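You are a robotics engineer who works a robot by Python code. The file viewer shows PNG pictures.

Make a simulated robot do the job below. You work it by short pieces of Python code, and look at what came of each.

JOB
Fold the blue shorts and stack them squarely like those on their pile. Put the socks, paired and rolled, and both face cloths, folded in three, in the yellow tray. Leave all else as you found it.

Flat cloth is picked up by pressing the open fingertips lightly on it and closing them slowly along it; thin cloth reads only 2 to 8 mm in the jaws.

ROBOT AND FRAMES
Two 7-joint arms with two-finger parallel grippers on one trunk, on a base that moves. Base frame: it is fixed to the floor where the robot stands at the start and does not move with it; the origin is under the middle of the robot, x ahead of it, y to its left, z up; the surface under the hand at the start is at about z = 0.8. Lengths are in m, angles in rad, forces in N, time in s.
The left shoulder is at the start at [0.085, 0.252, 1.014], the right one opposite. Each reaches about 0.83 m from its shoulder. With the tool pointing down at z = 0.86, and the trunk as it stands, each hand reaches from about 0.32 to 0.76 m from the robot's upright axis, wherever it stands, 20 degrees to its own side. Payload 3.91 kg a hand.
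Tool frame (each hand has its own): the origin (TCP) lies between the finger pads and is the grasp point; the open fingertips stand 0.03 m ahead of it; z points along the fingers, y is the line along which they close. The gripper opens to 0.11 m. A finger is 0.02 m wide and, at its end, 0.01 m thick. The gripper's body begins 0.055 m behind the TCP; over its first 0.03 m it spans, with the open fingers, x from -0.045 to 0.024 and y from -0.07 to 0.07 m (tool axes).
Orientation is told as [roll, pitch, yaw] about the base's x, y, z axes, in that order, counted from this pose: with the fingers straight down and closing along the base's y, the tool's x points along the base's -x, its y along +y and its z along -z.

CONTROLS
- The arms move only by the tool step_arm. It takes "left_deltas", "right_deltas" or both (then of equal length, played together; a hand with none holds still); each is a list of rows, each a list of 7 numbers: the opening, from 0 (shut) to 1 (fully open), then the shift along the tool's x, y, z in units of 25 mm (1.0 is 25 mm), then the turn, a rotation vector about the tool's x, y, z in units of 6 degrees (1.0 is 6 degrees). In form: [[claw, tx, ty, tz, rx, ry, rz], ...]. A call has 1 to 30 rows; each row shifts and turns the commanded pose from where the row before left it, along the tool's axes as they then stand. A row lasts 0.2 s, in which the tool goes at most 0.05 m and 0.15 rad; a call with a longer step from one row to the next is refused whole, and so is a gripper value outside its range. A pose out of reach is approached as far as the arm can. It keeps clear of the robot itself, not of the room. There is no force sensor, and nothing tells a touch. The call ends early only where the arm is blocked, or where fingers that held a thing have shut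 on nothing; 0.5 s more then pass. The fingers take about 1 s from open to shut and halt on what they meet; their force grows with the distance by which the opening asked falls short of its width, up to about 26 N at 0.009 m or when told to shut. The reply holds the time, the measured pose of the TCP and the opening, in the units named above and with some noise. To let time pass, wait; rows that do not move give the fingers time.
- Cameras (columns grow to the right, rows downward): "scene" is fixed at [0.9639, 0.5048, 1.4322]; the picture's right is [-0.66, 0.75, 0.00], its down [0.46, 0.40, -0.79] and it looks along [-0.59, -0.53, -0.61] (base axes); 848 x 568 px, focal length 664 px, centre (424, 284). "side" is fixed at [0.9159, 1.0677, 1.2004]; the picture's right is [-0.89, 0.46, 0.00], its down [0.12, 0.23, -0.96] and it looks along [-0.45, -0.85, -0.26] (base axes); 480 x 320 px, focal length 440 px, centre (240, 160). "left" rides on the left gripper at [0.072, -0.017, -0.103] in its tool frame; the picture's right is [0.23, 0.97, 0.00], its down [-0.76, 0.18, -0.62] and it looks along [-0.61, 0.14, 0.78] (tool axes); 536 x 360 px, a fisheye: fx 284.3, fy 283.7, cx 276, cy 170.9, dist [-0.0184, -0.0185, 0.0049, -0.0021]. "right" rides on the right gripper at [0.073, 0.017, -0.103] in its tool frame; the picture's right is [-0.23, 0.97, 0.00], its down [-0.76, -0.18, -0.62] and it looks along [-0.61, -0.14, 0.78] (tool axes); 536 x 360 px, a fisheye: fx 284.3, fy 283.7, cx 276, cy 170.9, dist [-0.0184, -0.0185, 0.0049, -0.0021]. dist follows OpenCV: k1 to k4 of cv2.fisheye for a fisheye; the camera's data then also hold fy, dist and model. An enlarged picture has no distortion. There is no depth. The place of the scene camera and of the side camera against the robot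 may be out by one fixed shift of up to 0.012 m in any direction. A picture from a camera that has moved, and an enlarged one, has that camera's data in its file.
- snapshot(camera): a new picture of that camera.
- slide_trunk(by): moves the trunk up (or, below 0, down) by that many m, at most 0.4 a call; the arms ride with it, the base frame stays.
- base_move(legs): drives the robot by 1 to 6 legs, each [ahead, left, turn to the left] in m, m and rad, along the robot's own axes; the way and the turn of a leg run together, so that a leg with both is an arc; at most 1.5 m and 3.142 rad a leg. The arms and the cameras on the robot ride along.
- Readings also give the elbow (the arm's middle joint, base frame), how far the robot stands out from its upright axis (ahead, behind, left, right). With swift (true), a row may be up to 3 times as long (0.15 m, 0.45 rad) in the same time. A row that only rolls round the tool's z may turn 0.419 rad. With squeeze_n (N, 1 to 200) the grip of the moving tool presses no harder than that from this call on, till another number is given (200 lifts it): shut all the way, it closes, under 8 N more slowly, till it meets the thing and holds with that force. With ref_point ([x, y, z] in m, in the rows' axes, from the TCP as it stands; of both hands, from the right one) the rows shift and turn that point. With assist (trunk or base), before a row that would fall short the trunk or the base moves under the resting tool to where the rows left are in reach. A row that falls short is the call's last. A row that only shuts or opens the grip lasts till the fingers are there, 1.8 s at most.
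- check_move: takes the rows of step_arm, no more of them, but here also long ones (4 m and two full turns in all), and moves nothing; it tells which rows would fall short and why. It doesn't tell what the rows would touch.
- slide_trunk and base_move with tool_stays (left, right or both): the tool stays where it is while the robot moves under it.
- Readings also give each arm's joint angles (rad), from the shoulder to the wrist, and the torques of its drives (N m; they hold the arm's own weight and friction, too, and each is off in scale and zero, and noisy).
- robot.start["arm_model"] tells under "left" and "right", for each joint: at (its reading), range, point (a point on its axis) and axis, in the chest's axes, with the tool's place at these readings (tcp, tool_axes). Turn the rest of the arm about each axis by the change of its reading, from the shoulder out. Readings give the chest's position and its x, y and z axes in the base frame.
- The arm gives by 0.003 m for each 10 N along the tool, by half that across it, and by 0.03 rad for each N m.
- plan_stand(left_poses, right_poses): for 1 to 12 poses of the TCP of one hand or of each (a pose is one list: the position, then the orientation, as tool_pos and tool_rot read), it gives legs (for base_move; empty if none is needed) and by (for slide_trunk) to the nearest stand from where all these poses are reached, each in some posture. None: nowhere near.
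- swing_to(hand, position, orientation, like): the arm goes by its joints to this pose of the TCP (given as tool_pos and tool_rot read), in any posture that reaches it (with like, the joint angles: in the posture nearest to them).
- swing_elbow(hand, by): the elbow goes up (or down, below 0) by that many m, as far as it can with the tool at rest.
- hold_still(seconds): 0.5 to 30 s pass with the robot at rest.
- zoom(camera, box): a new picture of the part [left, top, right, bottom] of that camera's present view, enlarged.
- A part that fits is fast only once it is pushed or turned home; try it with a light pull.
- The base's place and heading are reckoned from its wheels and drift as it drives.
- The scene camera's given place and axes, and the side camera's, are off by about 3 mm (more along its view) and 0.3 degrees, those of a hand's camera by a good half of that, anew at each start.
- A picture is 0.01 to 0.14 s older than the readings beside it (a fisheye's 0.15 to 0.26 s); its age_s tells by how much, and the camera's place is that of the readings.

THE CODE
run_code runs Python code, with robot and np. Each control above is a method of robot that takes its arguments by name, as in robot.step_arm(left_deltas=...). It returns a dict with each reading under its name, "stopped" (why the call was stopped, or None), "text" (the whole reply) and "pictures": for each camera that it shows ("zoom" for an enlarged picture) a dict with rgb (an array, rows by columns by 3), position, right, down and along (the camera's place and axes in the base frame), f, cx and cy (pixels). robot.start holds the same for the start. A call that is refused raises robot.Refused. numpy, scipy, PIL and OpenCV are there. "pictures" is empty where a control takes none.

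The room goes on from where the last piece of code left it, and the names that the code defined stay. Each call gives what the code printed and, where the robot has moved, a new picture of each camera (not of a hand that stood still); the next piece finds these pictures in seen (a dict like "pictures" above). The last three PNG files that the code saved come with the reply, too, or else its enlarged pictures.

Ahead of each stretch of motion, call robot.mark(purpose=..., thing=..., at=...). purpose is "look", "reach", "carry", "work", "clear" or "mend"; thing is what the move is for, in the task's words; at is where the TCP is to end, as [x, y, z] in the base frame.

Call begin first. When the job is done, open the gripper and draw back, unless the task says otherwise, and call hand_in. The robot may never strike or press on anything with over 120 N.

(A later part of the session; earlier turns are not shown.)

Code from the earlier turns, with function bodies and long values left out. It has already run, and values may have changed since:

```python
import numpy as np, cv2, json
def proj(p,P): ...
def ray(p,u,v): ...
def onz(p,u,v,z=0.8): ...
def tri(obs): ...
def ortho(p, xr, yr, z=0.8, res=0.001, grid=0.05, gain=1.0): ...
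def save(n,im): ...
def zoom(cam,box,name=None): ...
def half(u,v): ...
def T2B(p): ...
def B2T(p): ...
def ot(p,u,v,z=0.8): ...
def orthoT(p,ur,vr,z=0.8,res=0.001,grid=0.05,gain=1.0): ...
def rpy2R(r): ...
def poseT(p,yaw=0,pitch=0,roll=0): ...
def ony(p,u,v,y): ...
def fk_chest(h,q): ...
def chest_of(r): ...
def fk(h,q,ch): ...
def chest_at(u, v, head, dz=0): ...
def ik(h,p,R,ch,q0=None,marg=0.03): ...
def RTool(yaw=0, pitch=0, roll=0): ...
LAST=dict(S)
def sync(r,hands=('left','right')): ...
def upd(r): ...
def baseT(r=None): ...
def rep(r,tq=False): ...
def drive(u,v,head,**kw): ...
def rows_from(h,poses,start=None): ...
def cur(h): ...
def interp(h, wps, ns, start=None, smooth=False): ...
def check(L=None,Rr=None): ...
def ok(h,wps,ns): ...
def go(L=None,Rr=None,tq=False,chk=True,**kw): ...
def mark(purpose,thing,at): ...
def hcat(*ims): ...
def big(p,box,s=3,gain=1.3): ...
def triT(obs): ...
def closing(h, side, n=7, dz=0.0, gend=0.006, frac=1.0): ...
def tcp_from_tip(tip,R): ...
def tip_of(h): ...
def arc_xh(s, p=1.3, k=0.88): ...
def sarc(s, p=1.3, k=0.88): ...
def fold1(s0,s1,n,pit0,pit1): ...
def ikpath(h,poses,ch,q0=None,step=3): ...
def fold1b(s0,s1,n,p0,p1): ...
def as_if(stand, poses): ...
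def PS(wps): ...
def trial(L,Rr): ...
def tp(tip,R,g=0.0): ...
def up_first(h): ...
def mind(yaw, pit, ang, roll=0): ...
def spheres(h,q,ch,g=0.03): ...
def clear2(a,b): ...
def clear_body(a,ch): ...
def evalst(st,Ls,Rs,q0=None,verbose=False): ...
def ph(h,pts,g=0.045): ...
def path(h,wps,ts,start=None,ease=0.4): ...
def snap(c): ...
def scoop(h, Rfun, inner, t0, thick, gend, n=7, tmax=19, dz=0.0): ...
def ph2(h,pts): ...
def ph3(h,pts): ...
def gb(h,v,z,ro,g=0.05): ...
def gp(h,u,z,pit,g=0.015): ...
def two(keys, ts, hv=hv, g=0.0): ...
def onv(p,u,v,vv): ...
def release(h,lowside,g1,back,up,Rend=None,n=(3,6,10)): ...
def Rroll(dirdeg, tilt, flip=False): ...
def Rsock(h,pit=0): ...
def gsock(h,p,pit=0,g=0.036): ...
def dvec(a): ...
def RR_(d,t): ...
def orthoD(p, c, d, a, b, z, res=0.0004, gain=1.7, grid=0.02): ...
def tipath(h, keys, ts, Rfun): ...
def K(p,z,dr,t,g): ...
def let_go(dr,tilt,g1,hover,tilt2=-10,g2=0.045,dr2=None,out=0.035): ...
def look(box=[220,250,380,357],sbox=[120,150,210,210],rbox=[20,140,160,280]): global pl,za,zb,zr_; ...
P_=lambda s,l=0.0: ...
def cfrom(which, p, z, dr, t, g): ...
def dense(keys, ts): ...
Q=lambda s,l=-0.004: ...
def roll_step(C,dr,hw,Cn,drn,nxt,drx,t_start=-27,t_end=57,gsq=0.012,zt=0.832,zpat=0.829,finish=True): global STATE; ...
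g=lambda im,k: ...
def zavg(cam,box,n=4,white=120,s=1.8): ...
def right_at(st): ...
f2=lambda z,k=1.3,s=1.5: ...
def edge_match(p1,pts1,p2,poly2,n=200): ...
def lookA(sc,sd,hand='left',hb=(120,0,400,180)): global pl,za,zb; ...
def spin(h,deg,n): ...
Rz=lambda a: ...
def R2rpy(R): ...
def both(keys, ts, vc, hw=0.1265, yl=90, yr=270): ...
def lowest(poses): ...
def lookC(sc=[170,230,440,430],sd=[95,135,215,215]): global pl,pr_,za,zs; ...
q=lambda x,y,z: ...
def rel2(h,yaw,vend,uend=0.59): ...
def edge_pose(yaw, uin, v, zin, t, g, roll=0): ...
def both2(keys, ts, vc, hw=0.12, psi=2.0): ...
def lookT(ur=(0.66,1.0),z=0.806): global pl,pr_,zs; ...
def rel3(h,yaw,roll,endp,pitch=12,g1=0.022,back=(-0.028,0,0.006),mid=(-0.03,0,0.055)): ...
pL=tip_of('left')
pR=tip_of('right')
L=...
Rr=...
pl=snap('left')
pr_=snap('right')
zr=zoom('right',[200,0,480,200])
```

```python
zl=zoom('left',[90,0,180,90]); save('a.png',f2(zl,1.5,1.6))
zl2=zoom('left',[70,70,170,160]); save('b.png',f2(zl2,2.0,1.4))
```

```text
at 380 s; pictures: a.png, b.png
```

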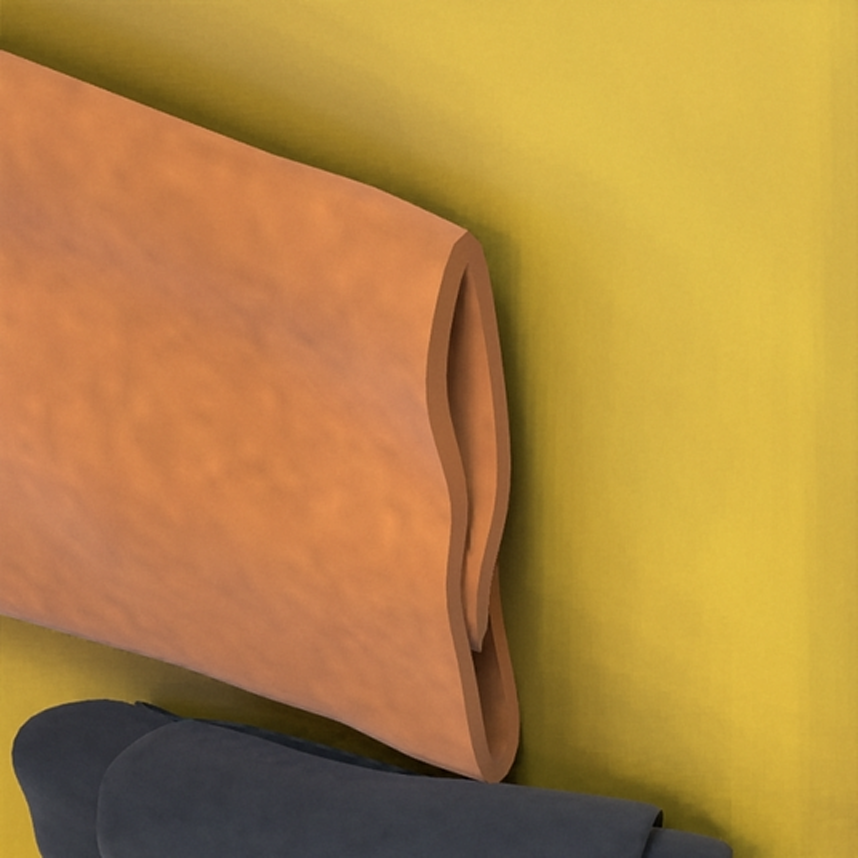

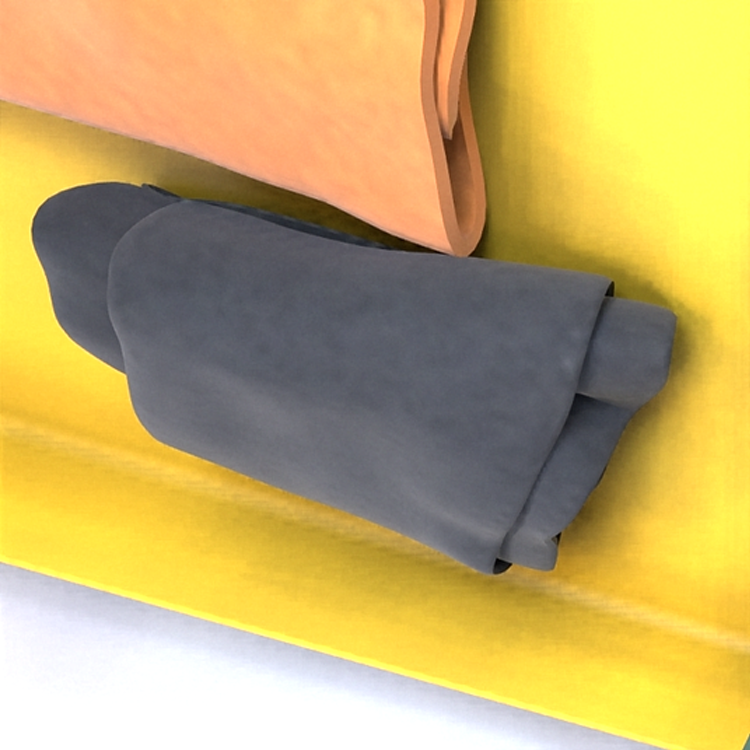

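```python
mark('reach','purple face cloth',[0.715,0.48,0.99]); r=drive(0.085,0.17,0)
pl=snap('left'); pr_=snap('right')
save('o.png',orthoT(pl,(0.58,0.92),(0.28,0.68),z=0.801,res=0.0005,grid=0.02,gain=1.3))
```

```text
t=392.2 stop=None base=[0.0799 0.1712 0.5781] chest=[0.145 0.168 1.024]
 l T=[0.708  0.4852 0.9898] gap=0.0490 err(mm)=[0. 0. 0.] rot=0.0 q=[ 2.46  0.72 -1.53  1.25 -1.45  1.7  -2.52]
 r T=[0.6235 0.0231 1.    ] gap=0.0318 err(mm)=[0. 0. 0.] rot=0.0 q=[ 2.38  0.88 -1.5   1.66 -0.83  1.17 -0.82]
at 392 s; pictures: scene, right, left, side, o.png
```

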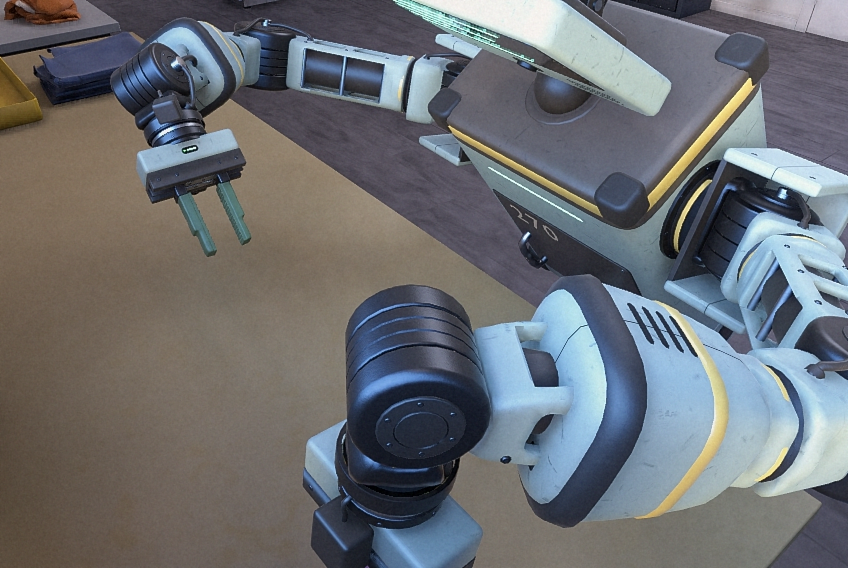

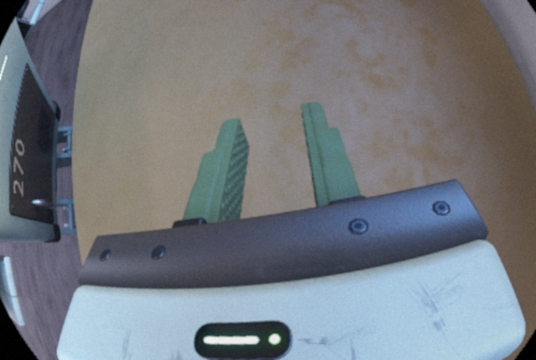

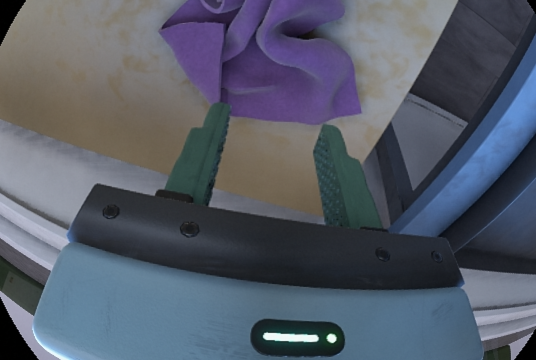

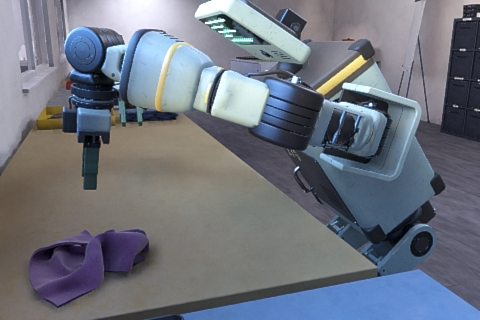

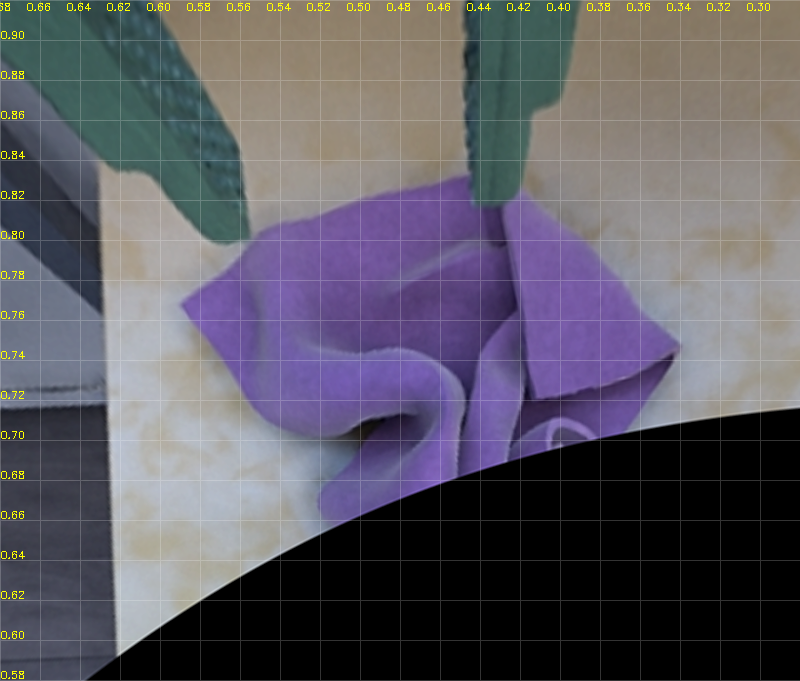

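```python
cP=np.array([0.768,0.589,0]); DP=88; dP=dvec(DP); RN=lambda d,t: Rroll(d,t,0)
k1=cfrom('R',cP-dP*0.038,0.7975,DP,3,0.048); R1=RN(DP,3)
L=path('left',[tp((0.755,0.56,0.885),RN(90,3),0.048),tp((k1[0],k1[1],0.83),R1,0.048),tp(k1[:3],R1,0.048)],[4,7,10])
print(trial(L,None)); mark('reach','purple face cloth',B2T(L[-1][0])); r=go(L)
zs=zoom('side',[10,250,110,317]); pl=snap('left'); save('z1.png',hcat(f2(zs,1.5,1.5),big(pl,(140,20,400,180),3,1.3)))
```

```text
left hand would fall short: row 5, 6, 7 (row 5: joint 7 at its end (1 is at the shoulder); short by 0.022 m and 0.017 rad; another posture of the arm reaches the last pose; with assist the robot looks for a place from which the rows are in reach)
NOT MOVED (chunk 0): left hand would fall short: row 5, 6, 7 (row 5: joint 7 at its end (1 is at the shoulder); short by 0.022 m and 0.017 rad; another posture of the arm reaches the last pose; with assist the robot looks for a place from which the rows are in reach)
at 392 s; pictures: scene, side, z1.png
```

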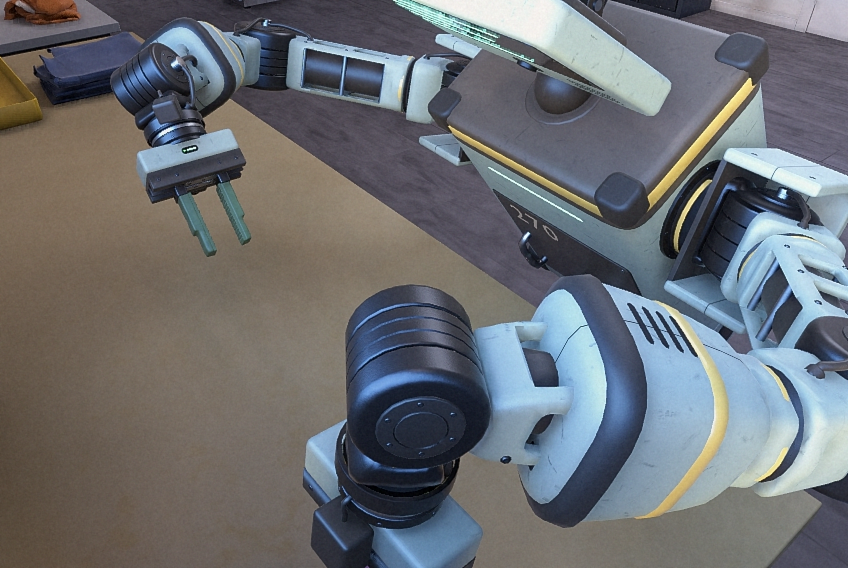

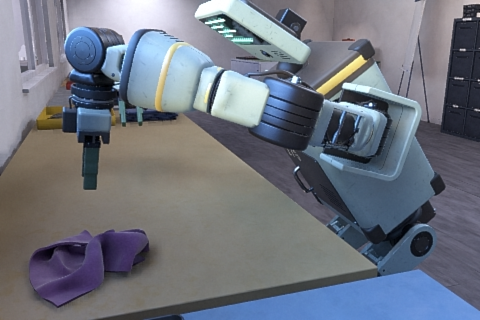

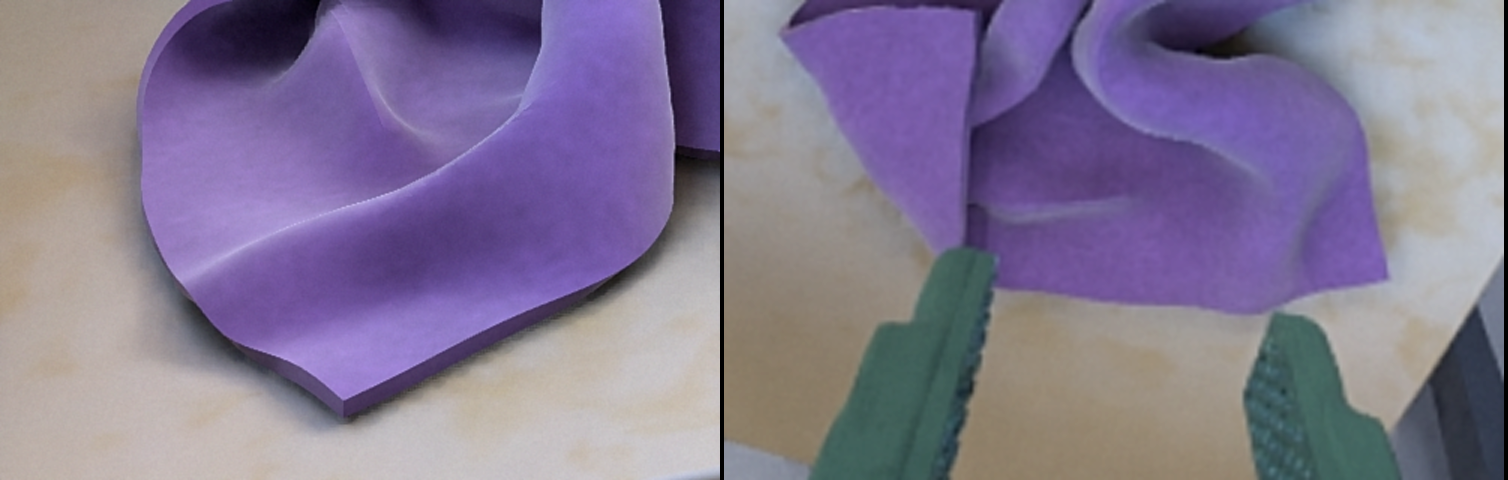

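```python
for DP in (98,102,106,110):
    dP=dvec(DP); k1=cfrom('R',cP-dP*0.038+dvec(DP-90)*(-0.004),0.7975,DP,3,0.048); R1=RN(DP,3)
    L=path('left',[tp((0.755,0.555,0.89),RN(DP,3),0.048),tp((k1[0],k1[1],0.83),R1,0.048),tp(k1[:3],R1,0.048)],[4,7,10])
    t_=trial(L,None); print(DP,t_[:60])
    if 'every' in t_: break
DP+=4; dP=dvec(DP); RpP=cP-dP*0.038+dvec(DP+90)*0.005; k1=cfrom('R',RpP,0.7975,DP,3,0.048); R1=RN(DP,3); print(DP,RpP,k1)
L=path('left',[tp((0.76,0.555,0.89),RN(DP,3),0.048),tp((k1[0],k1[1],0.83),R1,0.048),tp(k1[:3],R1,0.048)],[4,7,10])
mark('reach','purple face cloth',B2T(L[-1][0])); r=go(L)
zs=zoom('side',[10,250,110,317]); pl=snap('left'); save('z1.png',hcat(f2(zs,1.5,1.5),big(pl,(140,20,400,180),3,1.3)))
```

```text
98 every row is in reach
102 [0.77100991 0.55079083 0.        ] (np.float64(0.7660268641256929), np.float64(0.5742342027206371), np.float64(0.7962439370501694), 102, 3, 0.048)
t=394.9 stop=None base=[0.0799 0.1712 0.5781] chest=[0.145 0.169 1.024]
 l T=[0.7659 0.5762 0.8267] gap=0.0479 err(mm)=[0.2 0.4 0.5] rot=0.2 q=[ 2.19  0.55 -1.58  0.62 -1.51  1.56 -2.88]
 r T=[0.6233 0.0234 1.0001] gap=0.0318 err(mm)=[-0.1  0.3  0.1] rot=0.0 q=[ 2.38  0.88 -1.5   1.66 -0.83  1.17 -0.82]
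at 395 s; pictures: scene, left, side, z1.png
```

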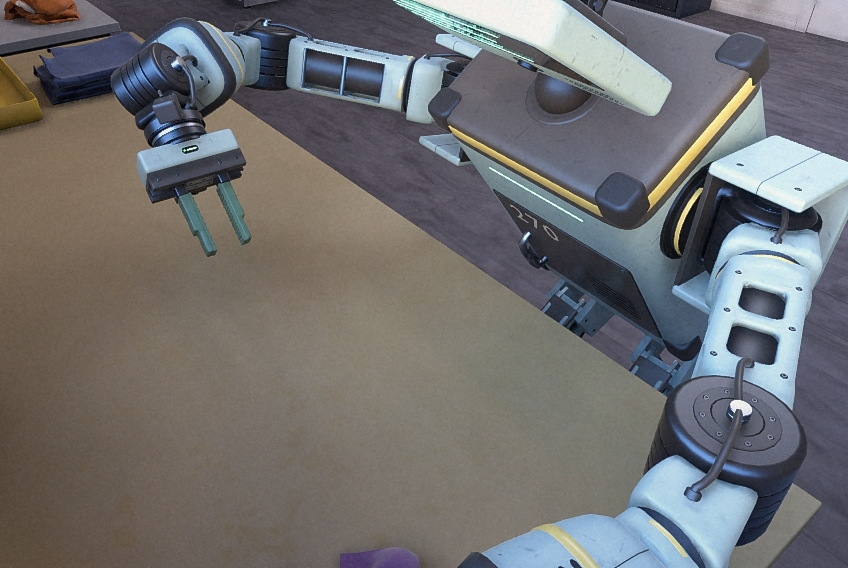

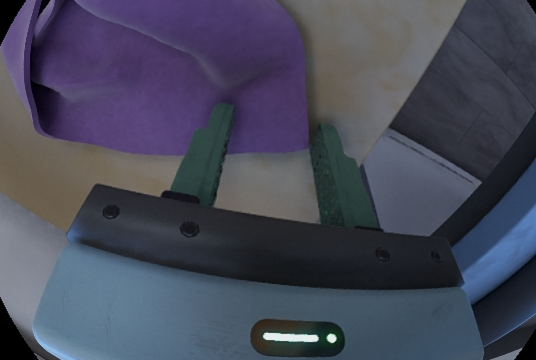

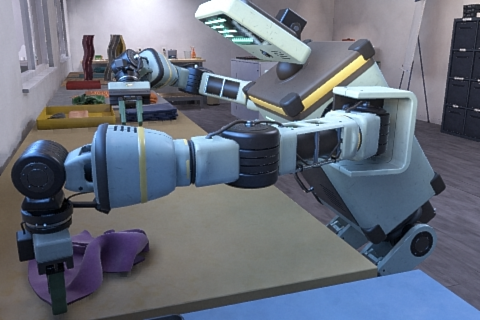

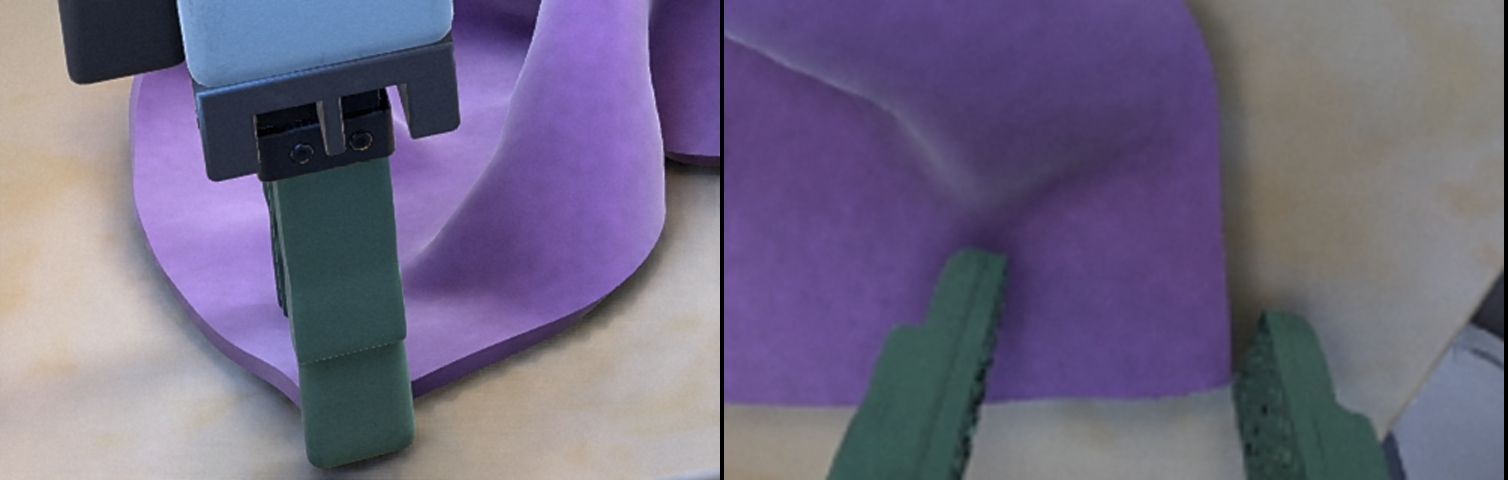

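```python
seq=[(0.7968,3,0.043),(0.7965,4,0.038),(0.7965,4,0.033),(0.7965,3,0.028),(0.7965,0,0.023),(0.7965,-4,0.018),(0.7965,-3,0.013),(0.7962,1,0.007),(0.7962,3,0.002),(0.7965,4,0.0),(0.7965,4,0.0)]
L=[]
for z,t_,g_ in seq:
    k=cfrom('R',RpP,z,DP,t_,max(g_,0.004)); R_=RN(DP,t_); L.append((T2B(tcp_from_tip(k[:3],R_)),R_,g_))
mark('reach','purple face cloth',B2T(L[-1][0])); r=go(L)
t0=tip_of('left')
L=path('left',[tp(t0+np.array([-0.008,-0.012,0.06]),RN(DP+4,10),0.0)],[4])
mark('carry','purple face cloth',B2T(L[-1][0])); r=go(L)
zs=zoom('side',[10,220,140,310]); pl=snap('left'); save('z1.png',hcat(f2(zs,1.5,1.5),big(pl,(140,20,400,180),3,1.3)))
```

```text
t=397.2 stop=None base=[0.0799 0.1712 0.5781] chest=[0.145 0.169 1.024]
 l T=[0.7697 0.5548 0.8279] gap=0.0046 err(mm)=[-0.5  0.   1.6] rot=0.2 q=[ 2.19  0.53 -1.57  0.64 -1.51  1.56 -2.84]
 r T=[0.6232 0.0234 1.0001] gap=0.0318 err(mm)=[-0.2  0.3  0.1] rot=0.0 q=[ 2.38  0.88 -1.5   1.66 -0.83  1.17 -0.82]
t=398.5 stop=None base=[0.0799 0.1712 0.5781] chest=[0.145 0.169 1.024]
 l T=[0.761  0.5464 0.8867] gap=0.0046 err(mm)=[-0.2  0.6  0.8] rot=0.2 q=[ 2.26  0.6  -1.51  0.75 -1.45  1.62 -2.72]
 r T=[0.6235 0.0234 1.    ] gap=0.0318 err(mm)=[0.  0.3 0. ] rot=0.0 q=[ 2.38  0.88 -1.5   1.66 -0.83  1.17 -0.82]
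at 399 s; pictures: scene, left, side, z1.png
```

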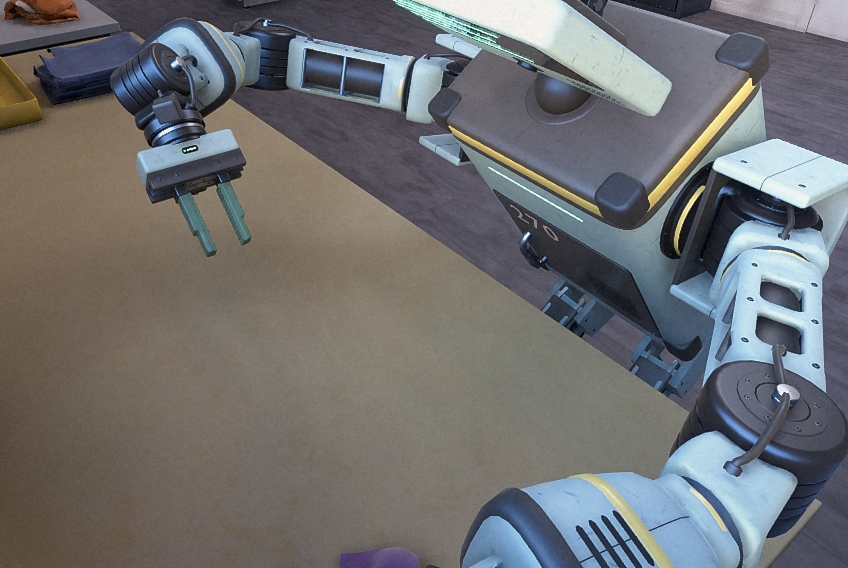

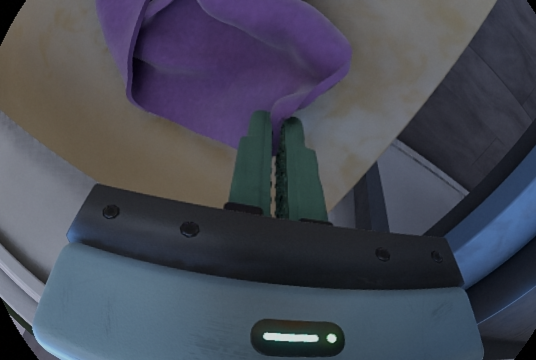

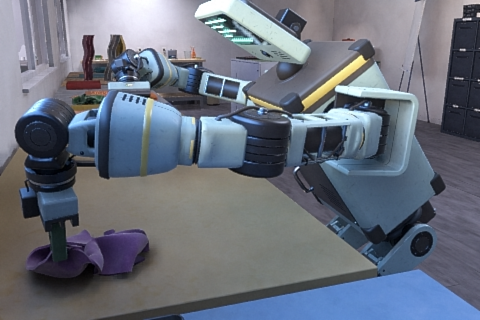

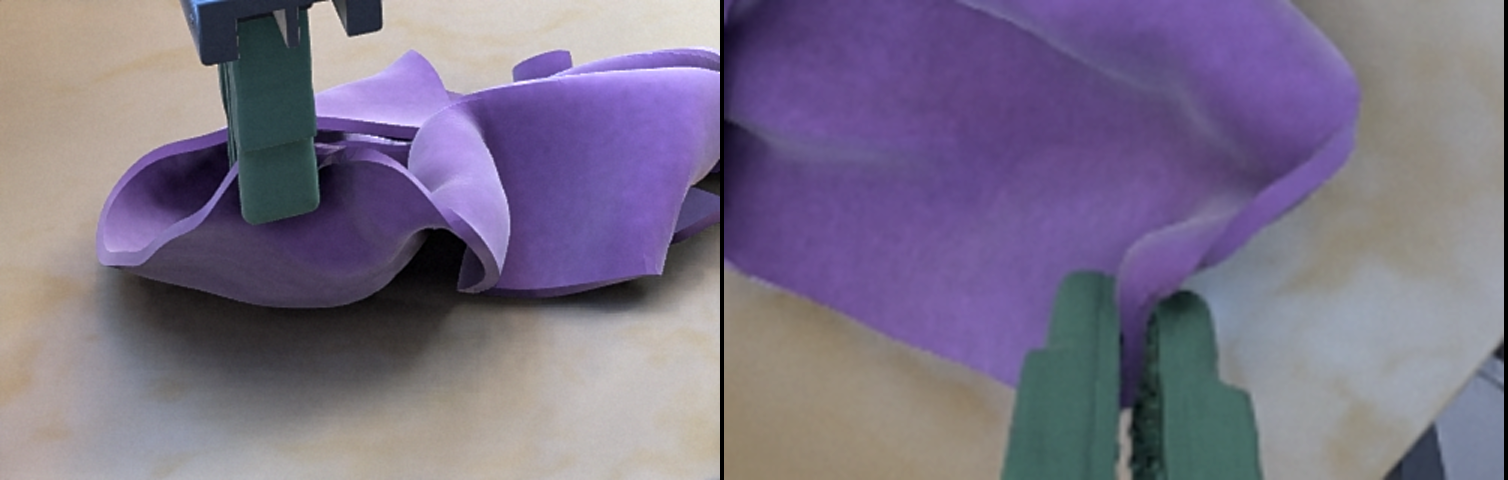

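```python
L=path('left',[tp((0.735,0.50,0.98),RTool(20,6,-14),0.0),tp((0.69,0.42,1.13),RTool(26,16,-14),0.0)],[4,9])
print(trial(L,None)); mark('carry','purple face cloth',B2T(L[-1][0])); r=go(L)
zs=zoom('side',[20,40,220,290]); save('z1.png',f2(zs,1.5,2.4))
```

```text
every row is in reach
t=401.4 stop=None base=[0.0799 0.1712 0.5781] chest=[0.145 0.169 1.024]
 l T=[0.6817 0.4273 1.1579] gap=0.0049 err(mm)=[-0.   0.4 -0.1] rot=0.2 q=[ 2.7   0.61 -1.4   1.13 -1.32  1.79 -2.03]
 r T=[0.6236 0.0236 1.0001] gap=0.0318 err(mm)=[0.1 0.5 0.1] rot=0.0 q=[ 2.38  0.88 -1.5   1.66 -0.83  1.17 -0.82]
at 401 s; pictures: scene, left, side, z1.png
```

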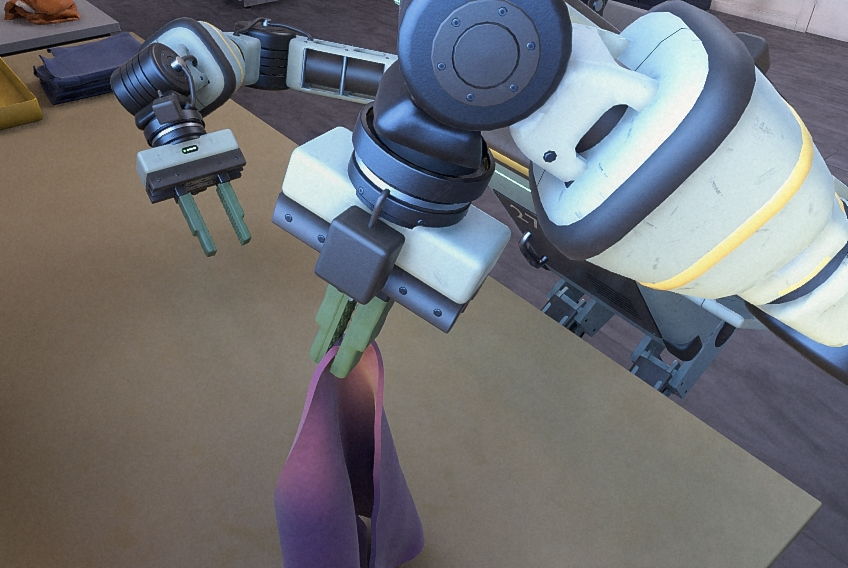

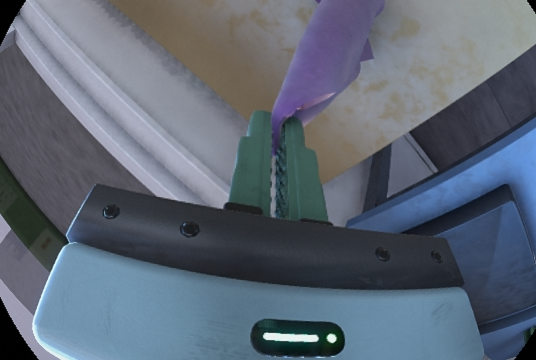

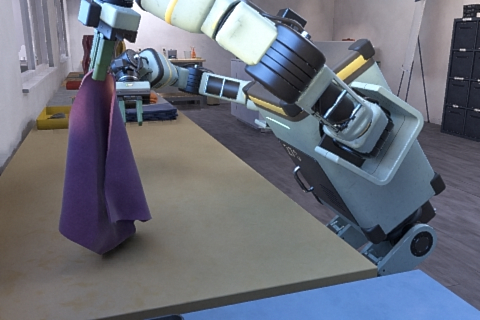

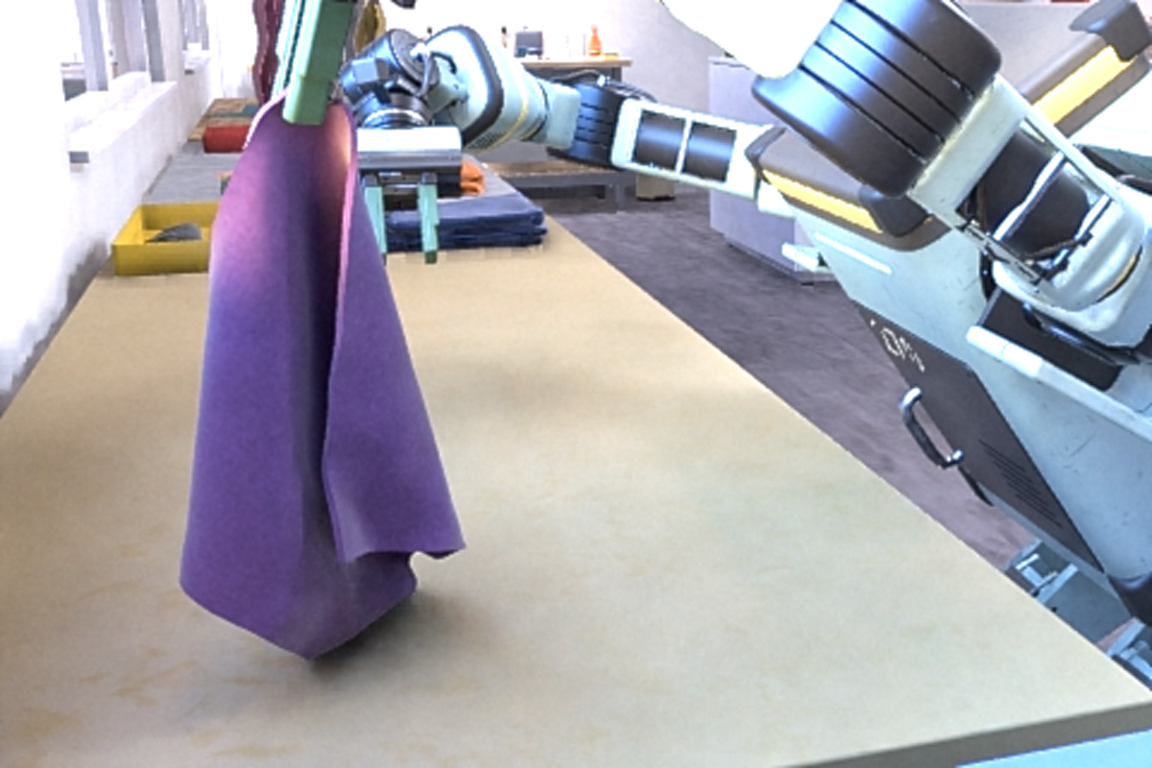

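```python
L=path('left',[tp((0.665,0.375,1.20),RTool(60,22,-10),0.0),tp((0.635,0.32,1.225),RTool(130,25,-4),0.0),tp((0.62,0.29,1.225),RTool(200,25,0),0.0)],[5,14,23])
Rg=Rz(-3)@RTool(270,0,88)
Rr=path('right',[tp((0.615,0.06,0.985),RTool(270,0,66),0.03),tp((0.61,0.09,0.985),Rg,0.028)],[11,23])
print(evalst(tuple(baseT()),L,Rr),trial(L,Rr))
mark('carry','purple face cloth',B2T(L[-1][0])); r=go(L,Rr)
pr2=snap('right'); z5=zoom('right',[200,0,400,150]); save('a.png',f2(z5,1.6,1.6))
```

```text
[0.    0.299 0.214 1.145] every row is in reach
t=410.1 stop=None base=[0.0799 0.1712 0.5781] chest=[0.145 0.169 1.022]
 l T=[0.6075 0.2899 1.2524] gap=0.0042 err(mm)=[ 0.2 -0.1  0.2] rot=0.3 q=[ 2.97  0.3  -1.46  1.15 -1.34  1.9   1.24]
 r T=[0.6085 0.0596 0.986 ] gap=0.0287 err(mm)=[ 0.1 -0.5 -0. ] rot=0.1 q=[ 1.86  0.96 -1.21  1.84 -0.38  0.7  -1.31]
at 410 s; pictures: scene, right, left, side, a.png
```

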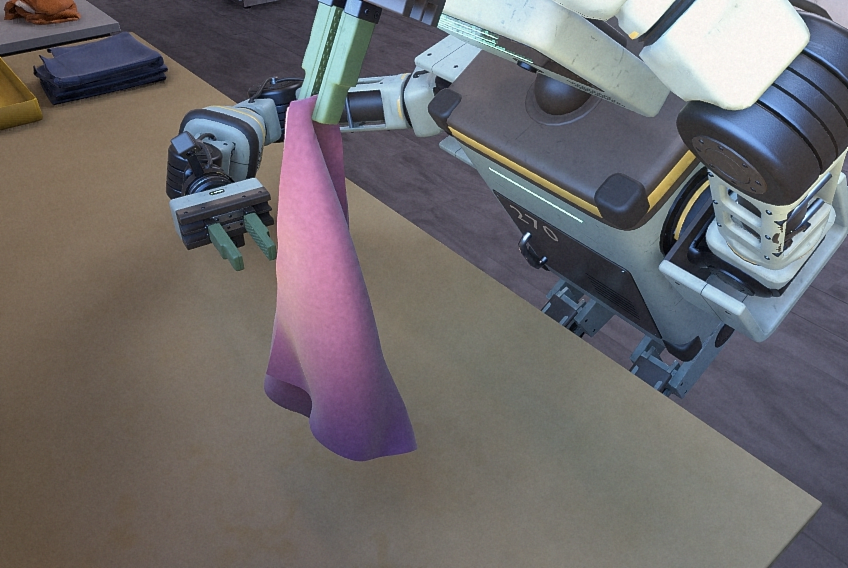

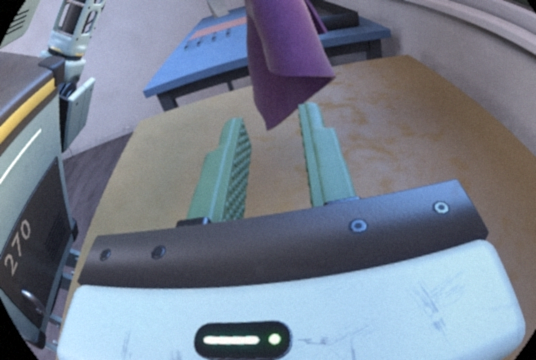

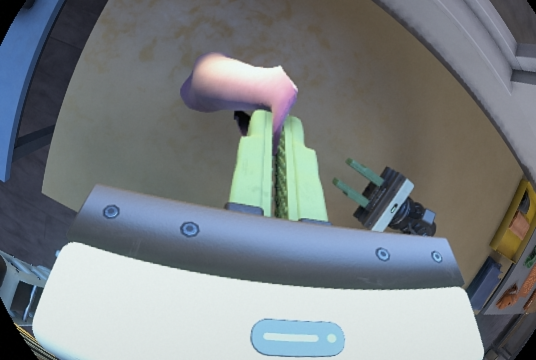

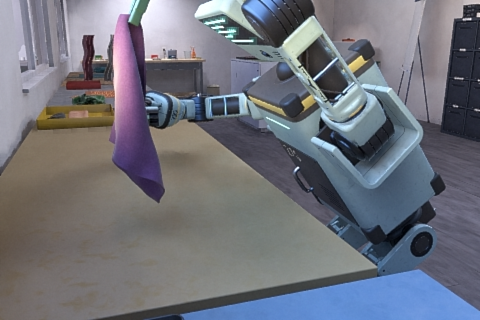

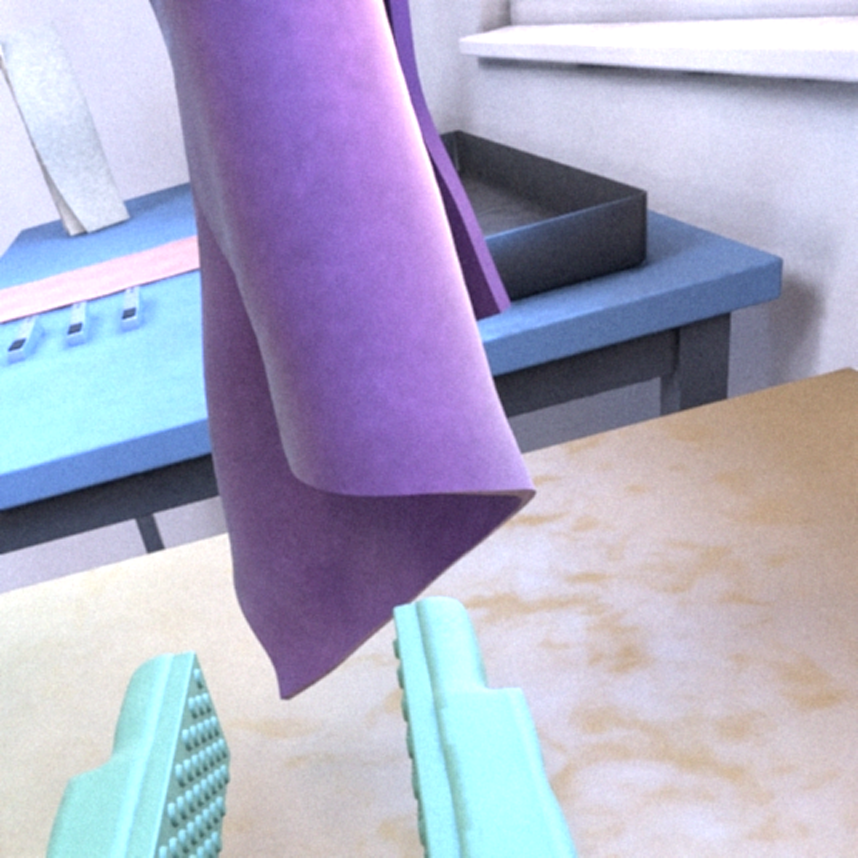

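```python
zc=zoom('scene',[230,240,470,480]); zs=zoom('side',[60,60,220,215]); zl=zoom('left',[160,30,330,170]); z5=zoom('right',[215,0,365,140])
save('a.png',hcat(f2(zc,1.3,1.0),f2(zs,1.5,1.77))); save('b.png',hcat(f2(zl,0.9,1.3),f2(z5,1.5,1.3)))
zc2=zoom('scene',[240,70,400,260]); save('c.png',f2(zc2,1.2,1.2))
```

```text
at 413 s; pictures: a.png, b.png, c.png
```

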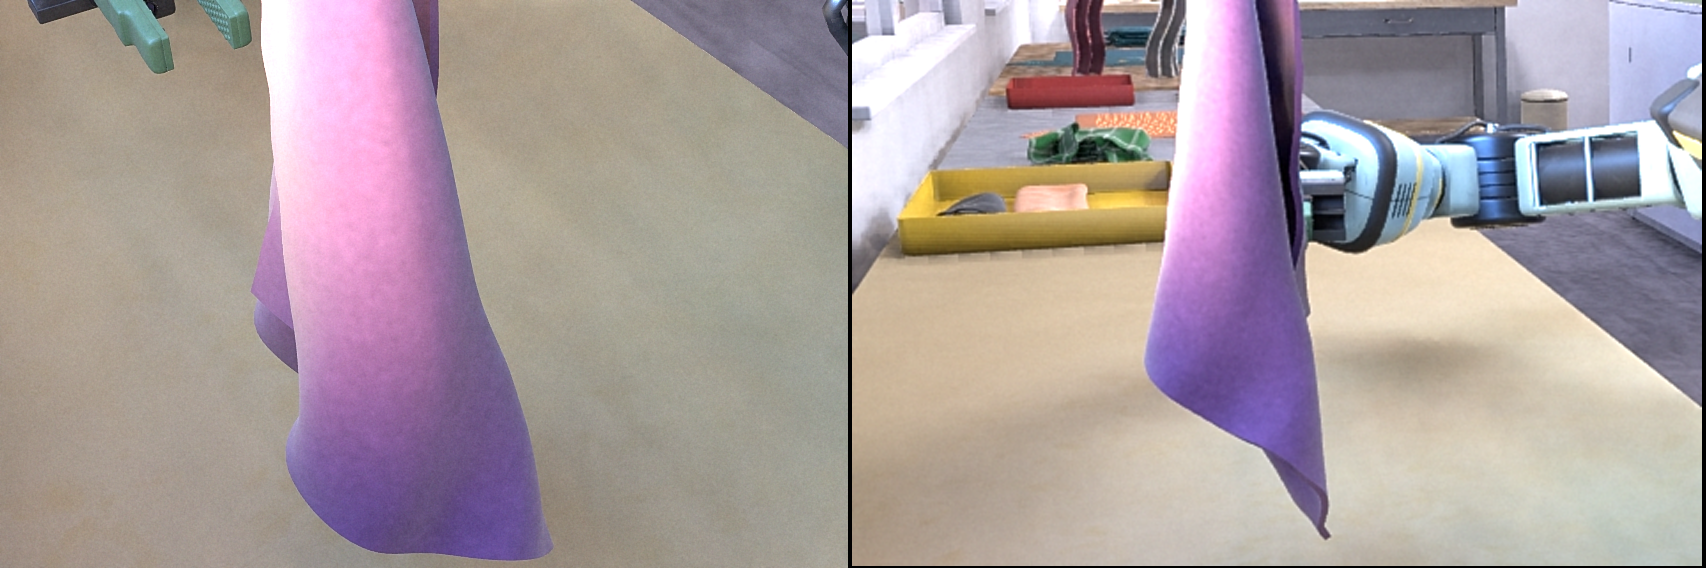

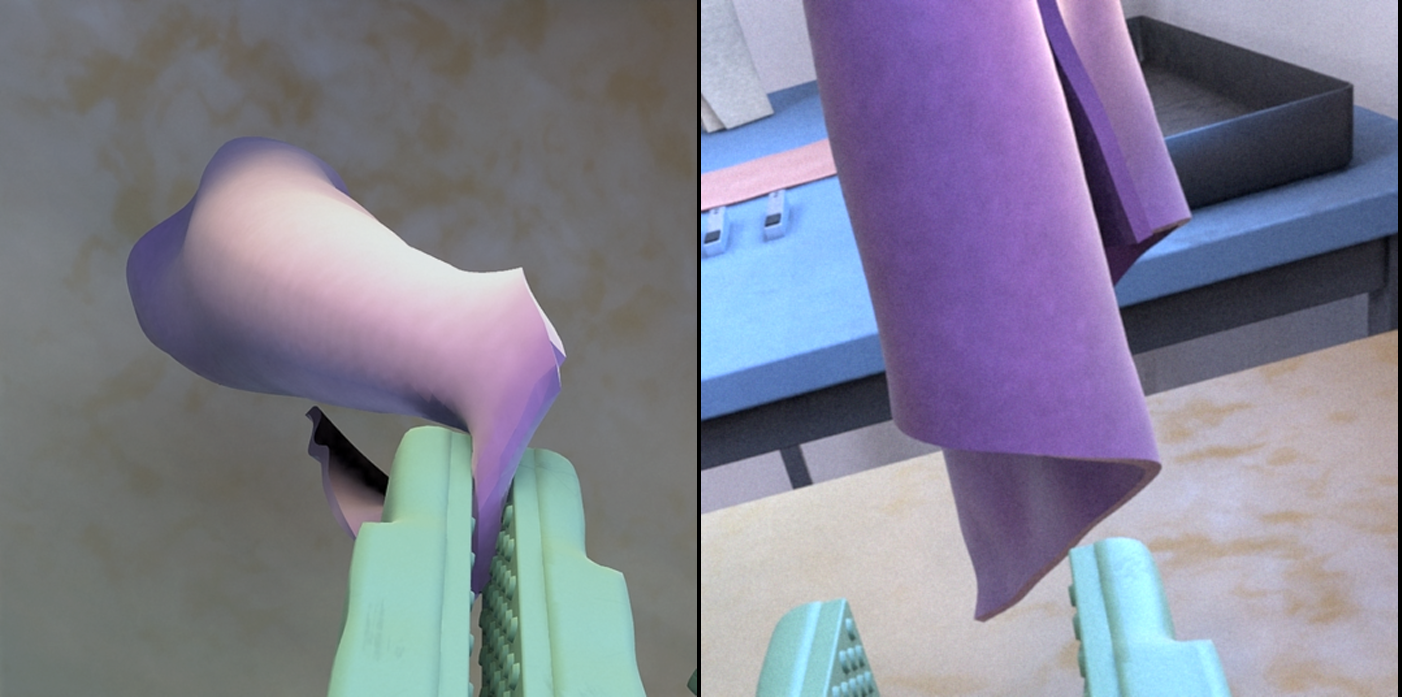

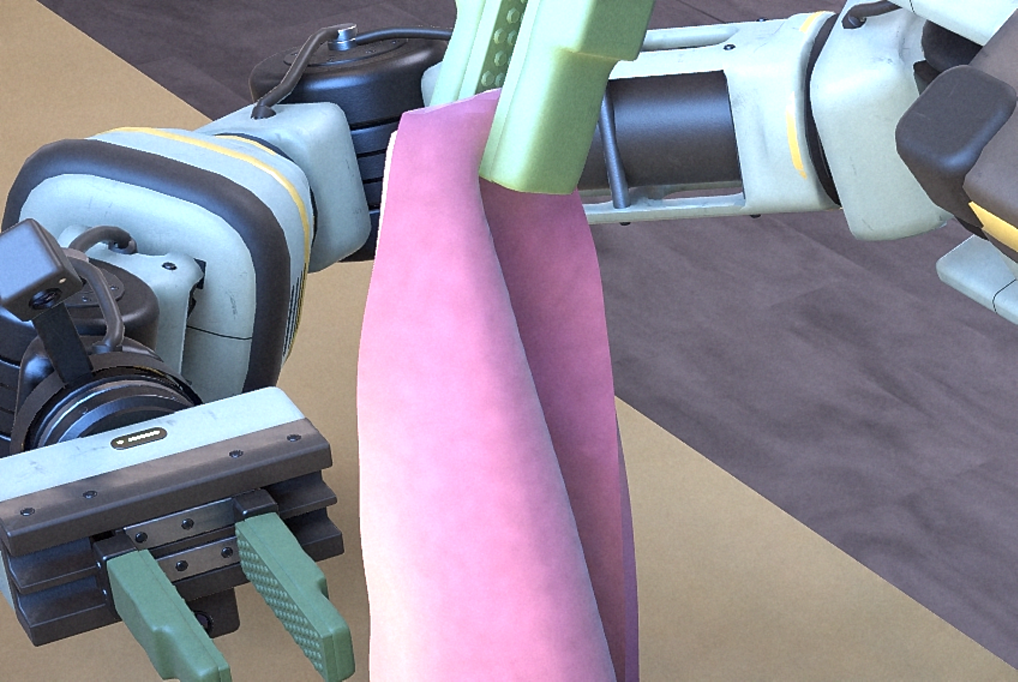

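```python
import time; time.sleep(3)
zc=zoom('scene',[230,300,410,480]); z5=zoom('right',[235,0,365,130])
save('a.png',hcat(f2(zc,1.3,1.2),f2(z5,1.5,1.27)))
zc_b=zoom('scene',[230,300,410,480]); z5_b=zoom('right',[235,0,365,130])
print(np.abs(zc['rgb'].astype(int)-zc_b['rgb']).mean())
save('b.png',hcat(f2(zc_b,1.3,1.2),f2(z5_b,1.5,1.27)))
```

```text
2.3089034402958633
at 413 s; pictures: a.png, b.png
```

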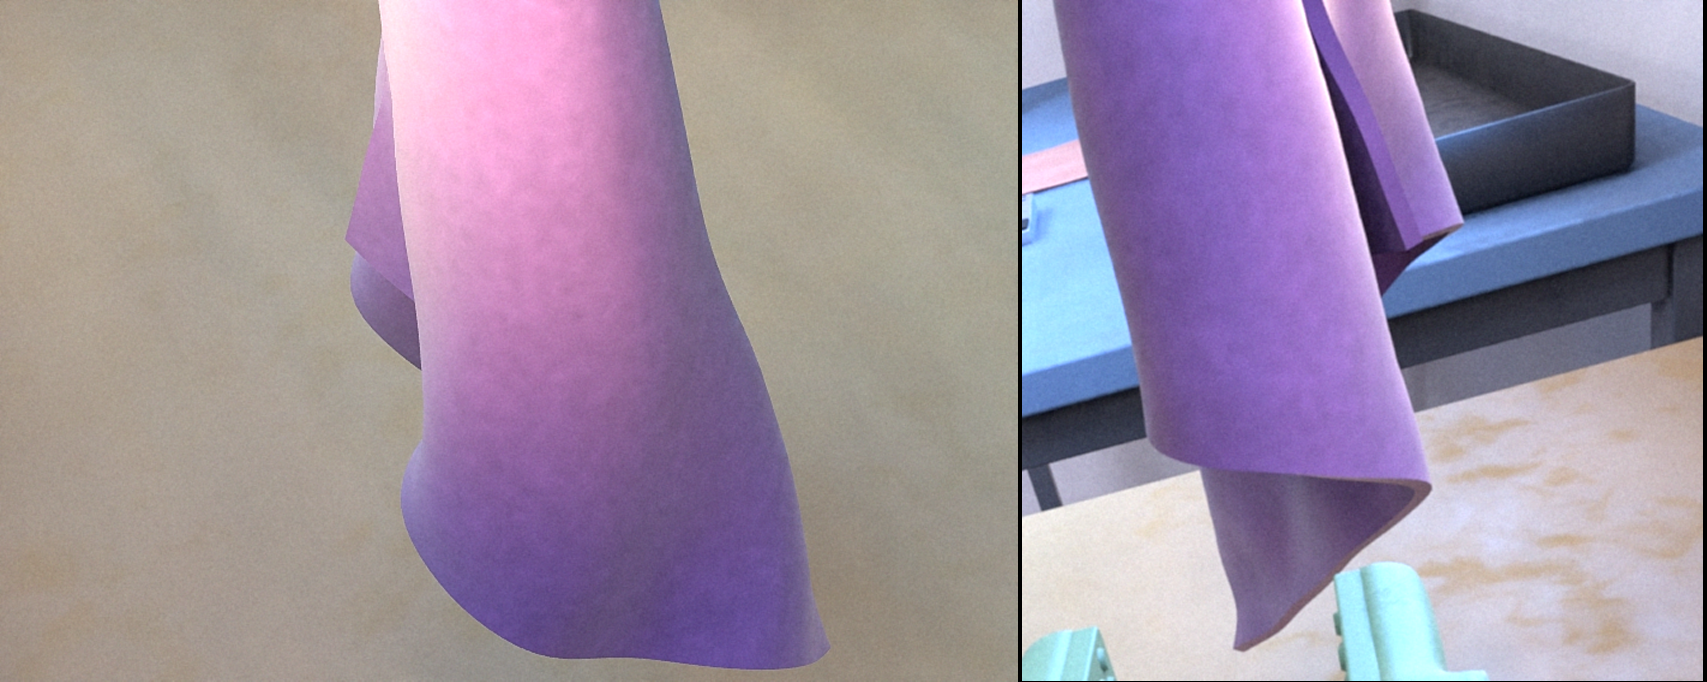

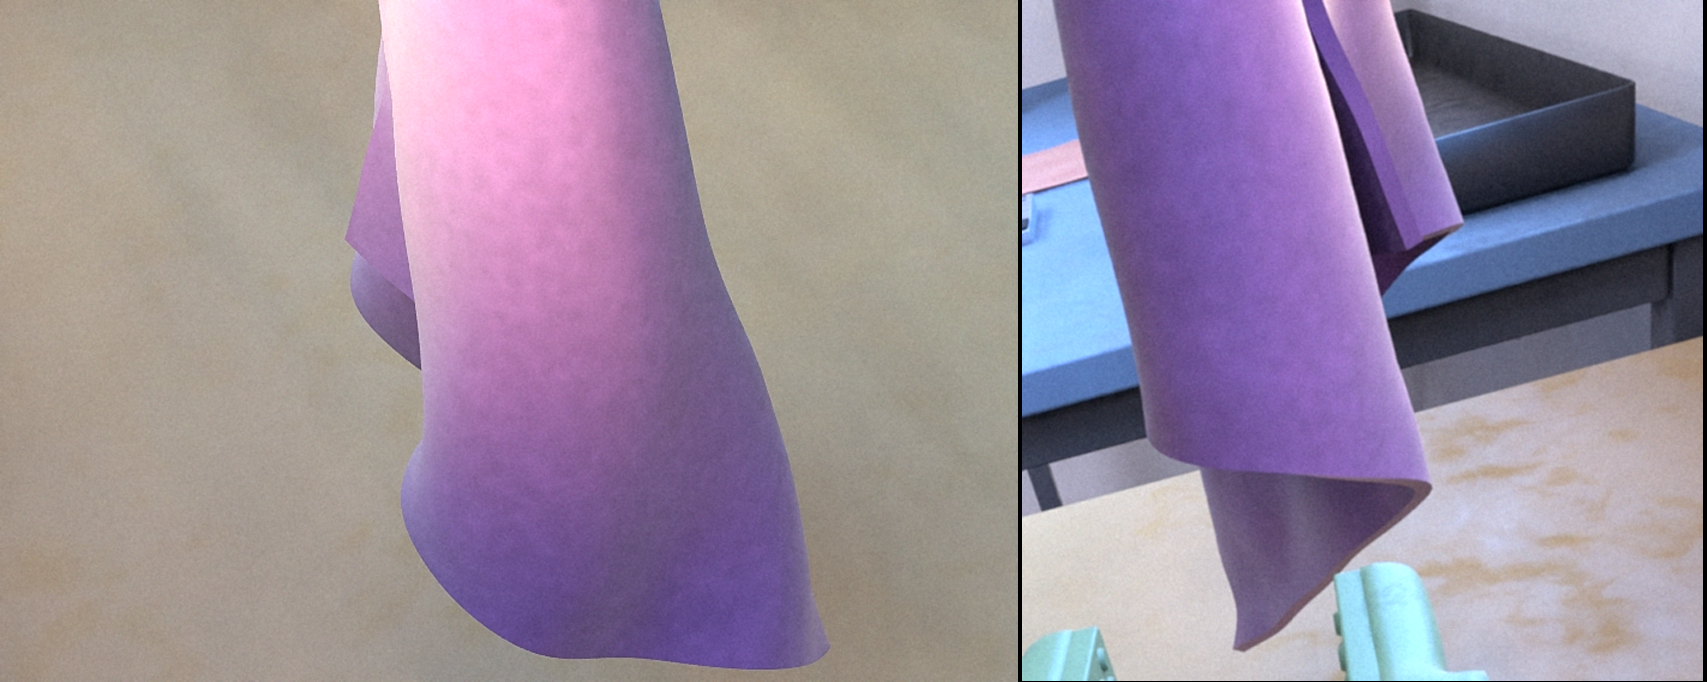

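```python
zf=zoom('scene',[195,195,305,280]); zf2=zoom('scene',[285,75,365,135]); 
def finger_corners(h):
    p,R,g_=cur(h); g_=LAST[h+'_finger_gap']
    return [T2B(p)+R@np.array([sx*0.01,sy*(g_/2+o),0.03]) for sy in(-1,1) for o in (0,0.009) for sx in(-1,1)]
def shifted(p,dx,dy,dz=0,dpsi=0,about=(0.6,0.2)):
    q=dict(p); Z=Rz(dpsi); c=T2B([about[0],about[1],0])
    q['position']=c+Z@(np.array(p['position'])-c)+T2B([dx,dy,dz])-T2B([0,0,0])
    for k in('right','down','along'): q[k]=Z@np.array(p[k])
    return q
def overlay(p,h):
    im=np.clip(p['rgb']*1.2,0,255).astype(np.uint8).copy()
    for X in finger_corners(h):
        x,y=proj(p,X); cv2.circle(im,(int(round(x)),int(round(y))),3,(255,0,0),-1)
    return im
OFF=(-0.022,0.036,-0.004,2.2)
save('a.png',hcat(overlay(shifted(zf,*OFF),'right'),overlay(shifted(zf2,*OFF),'left')))
```

```text
at 413 s; pictures: a.png
```

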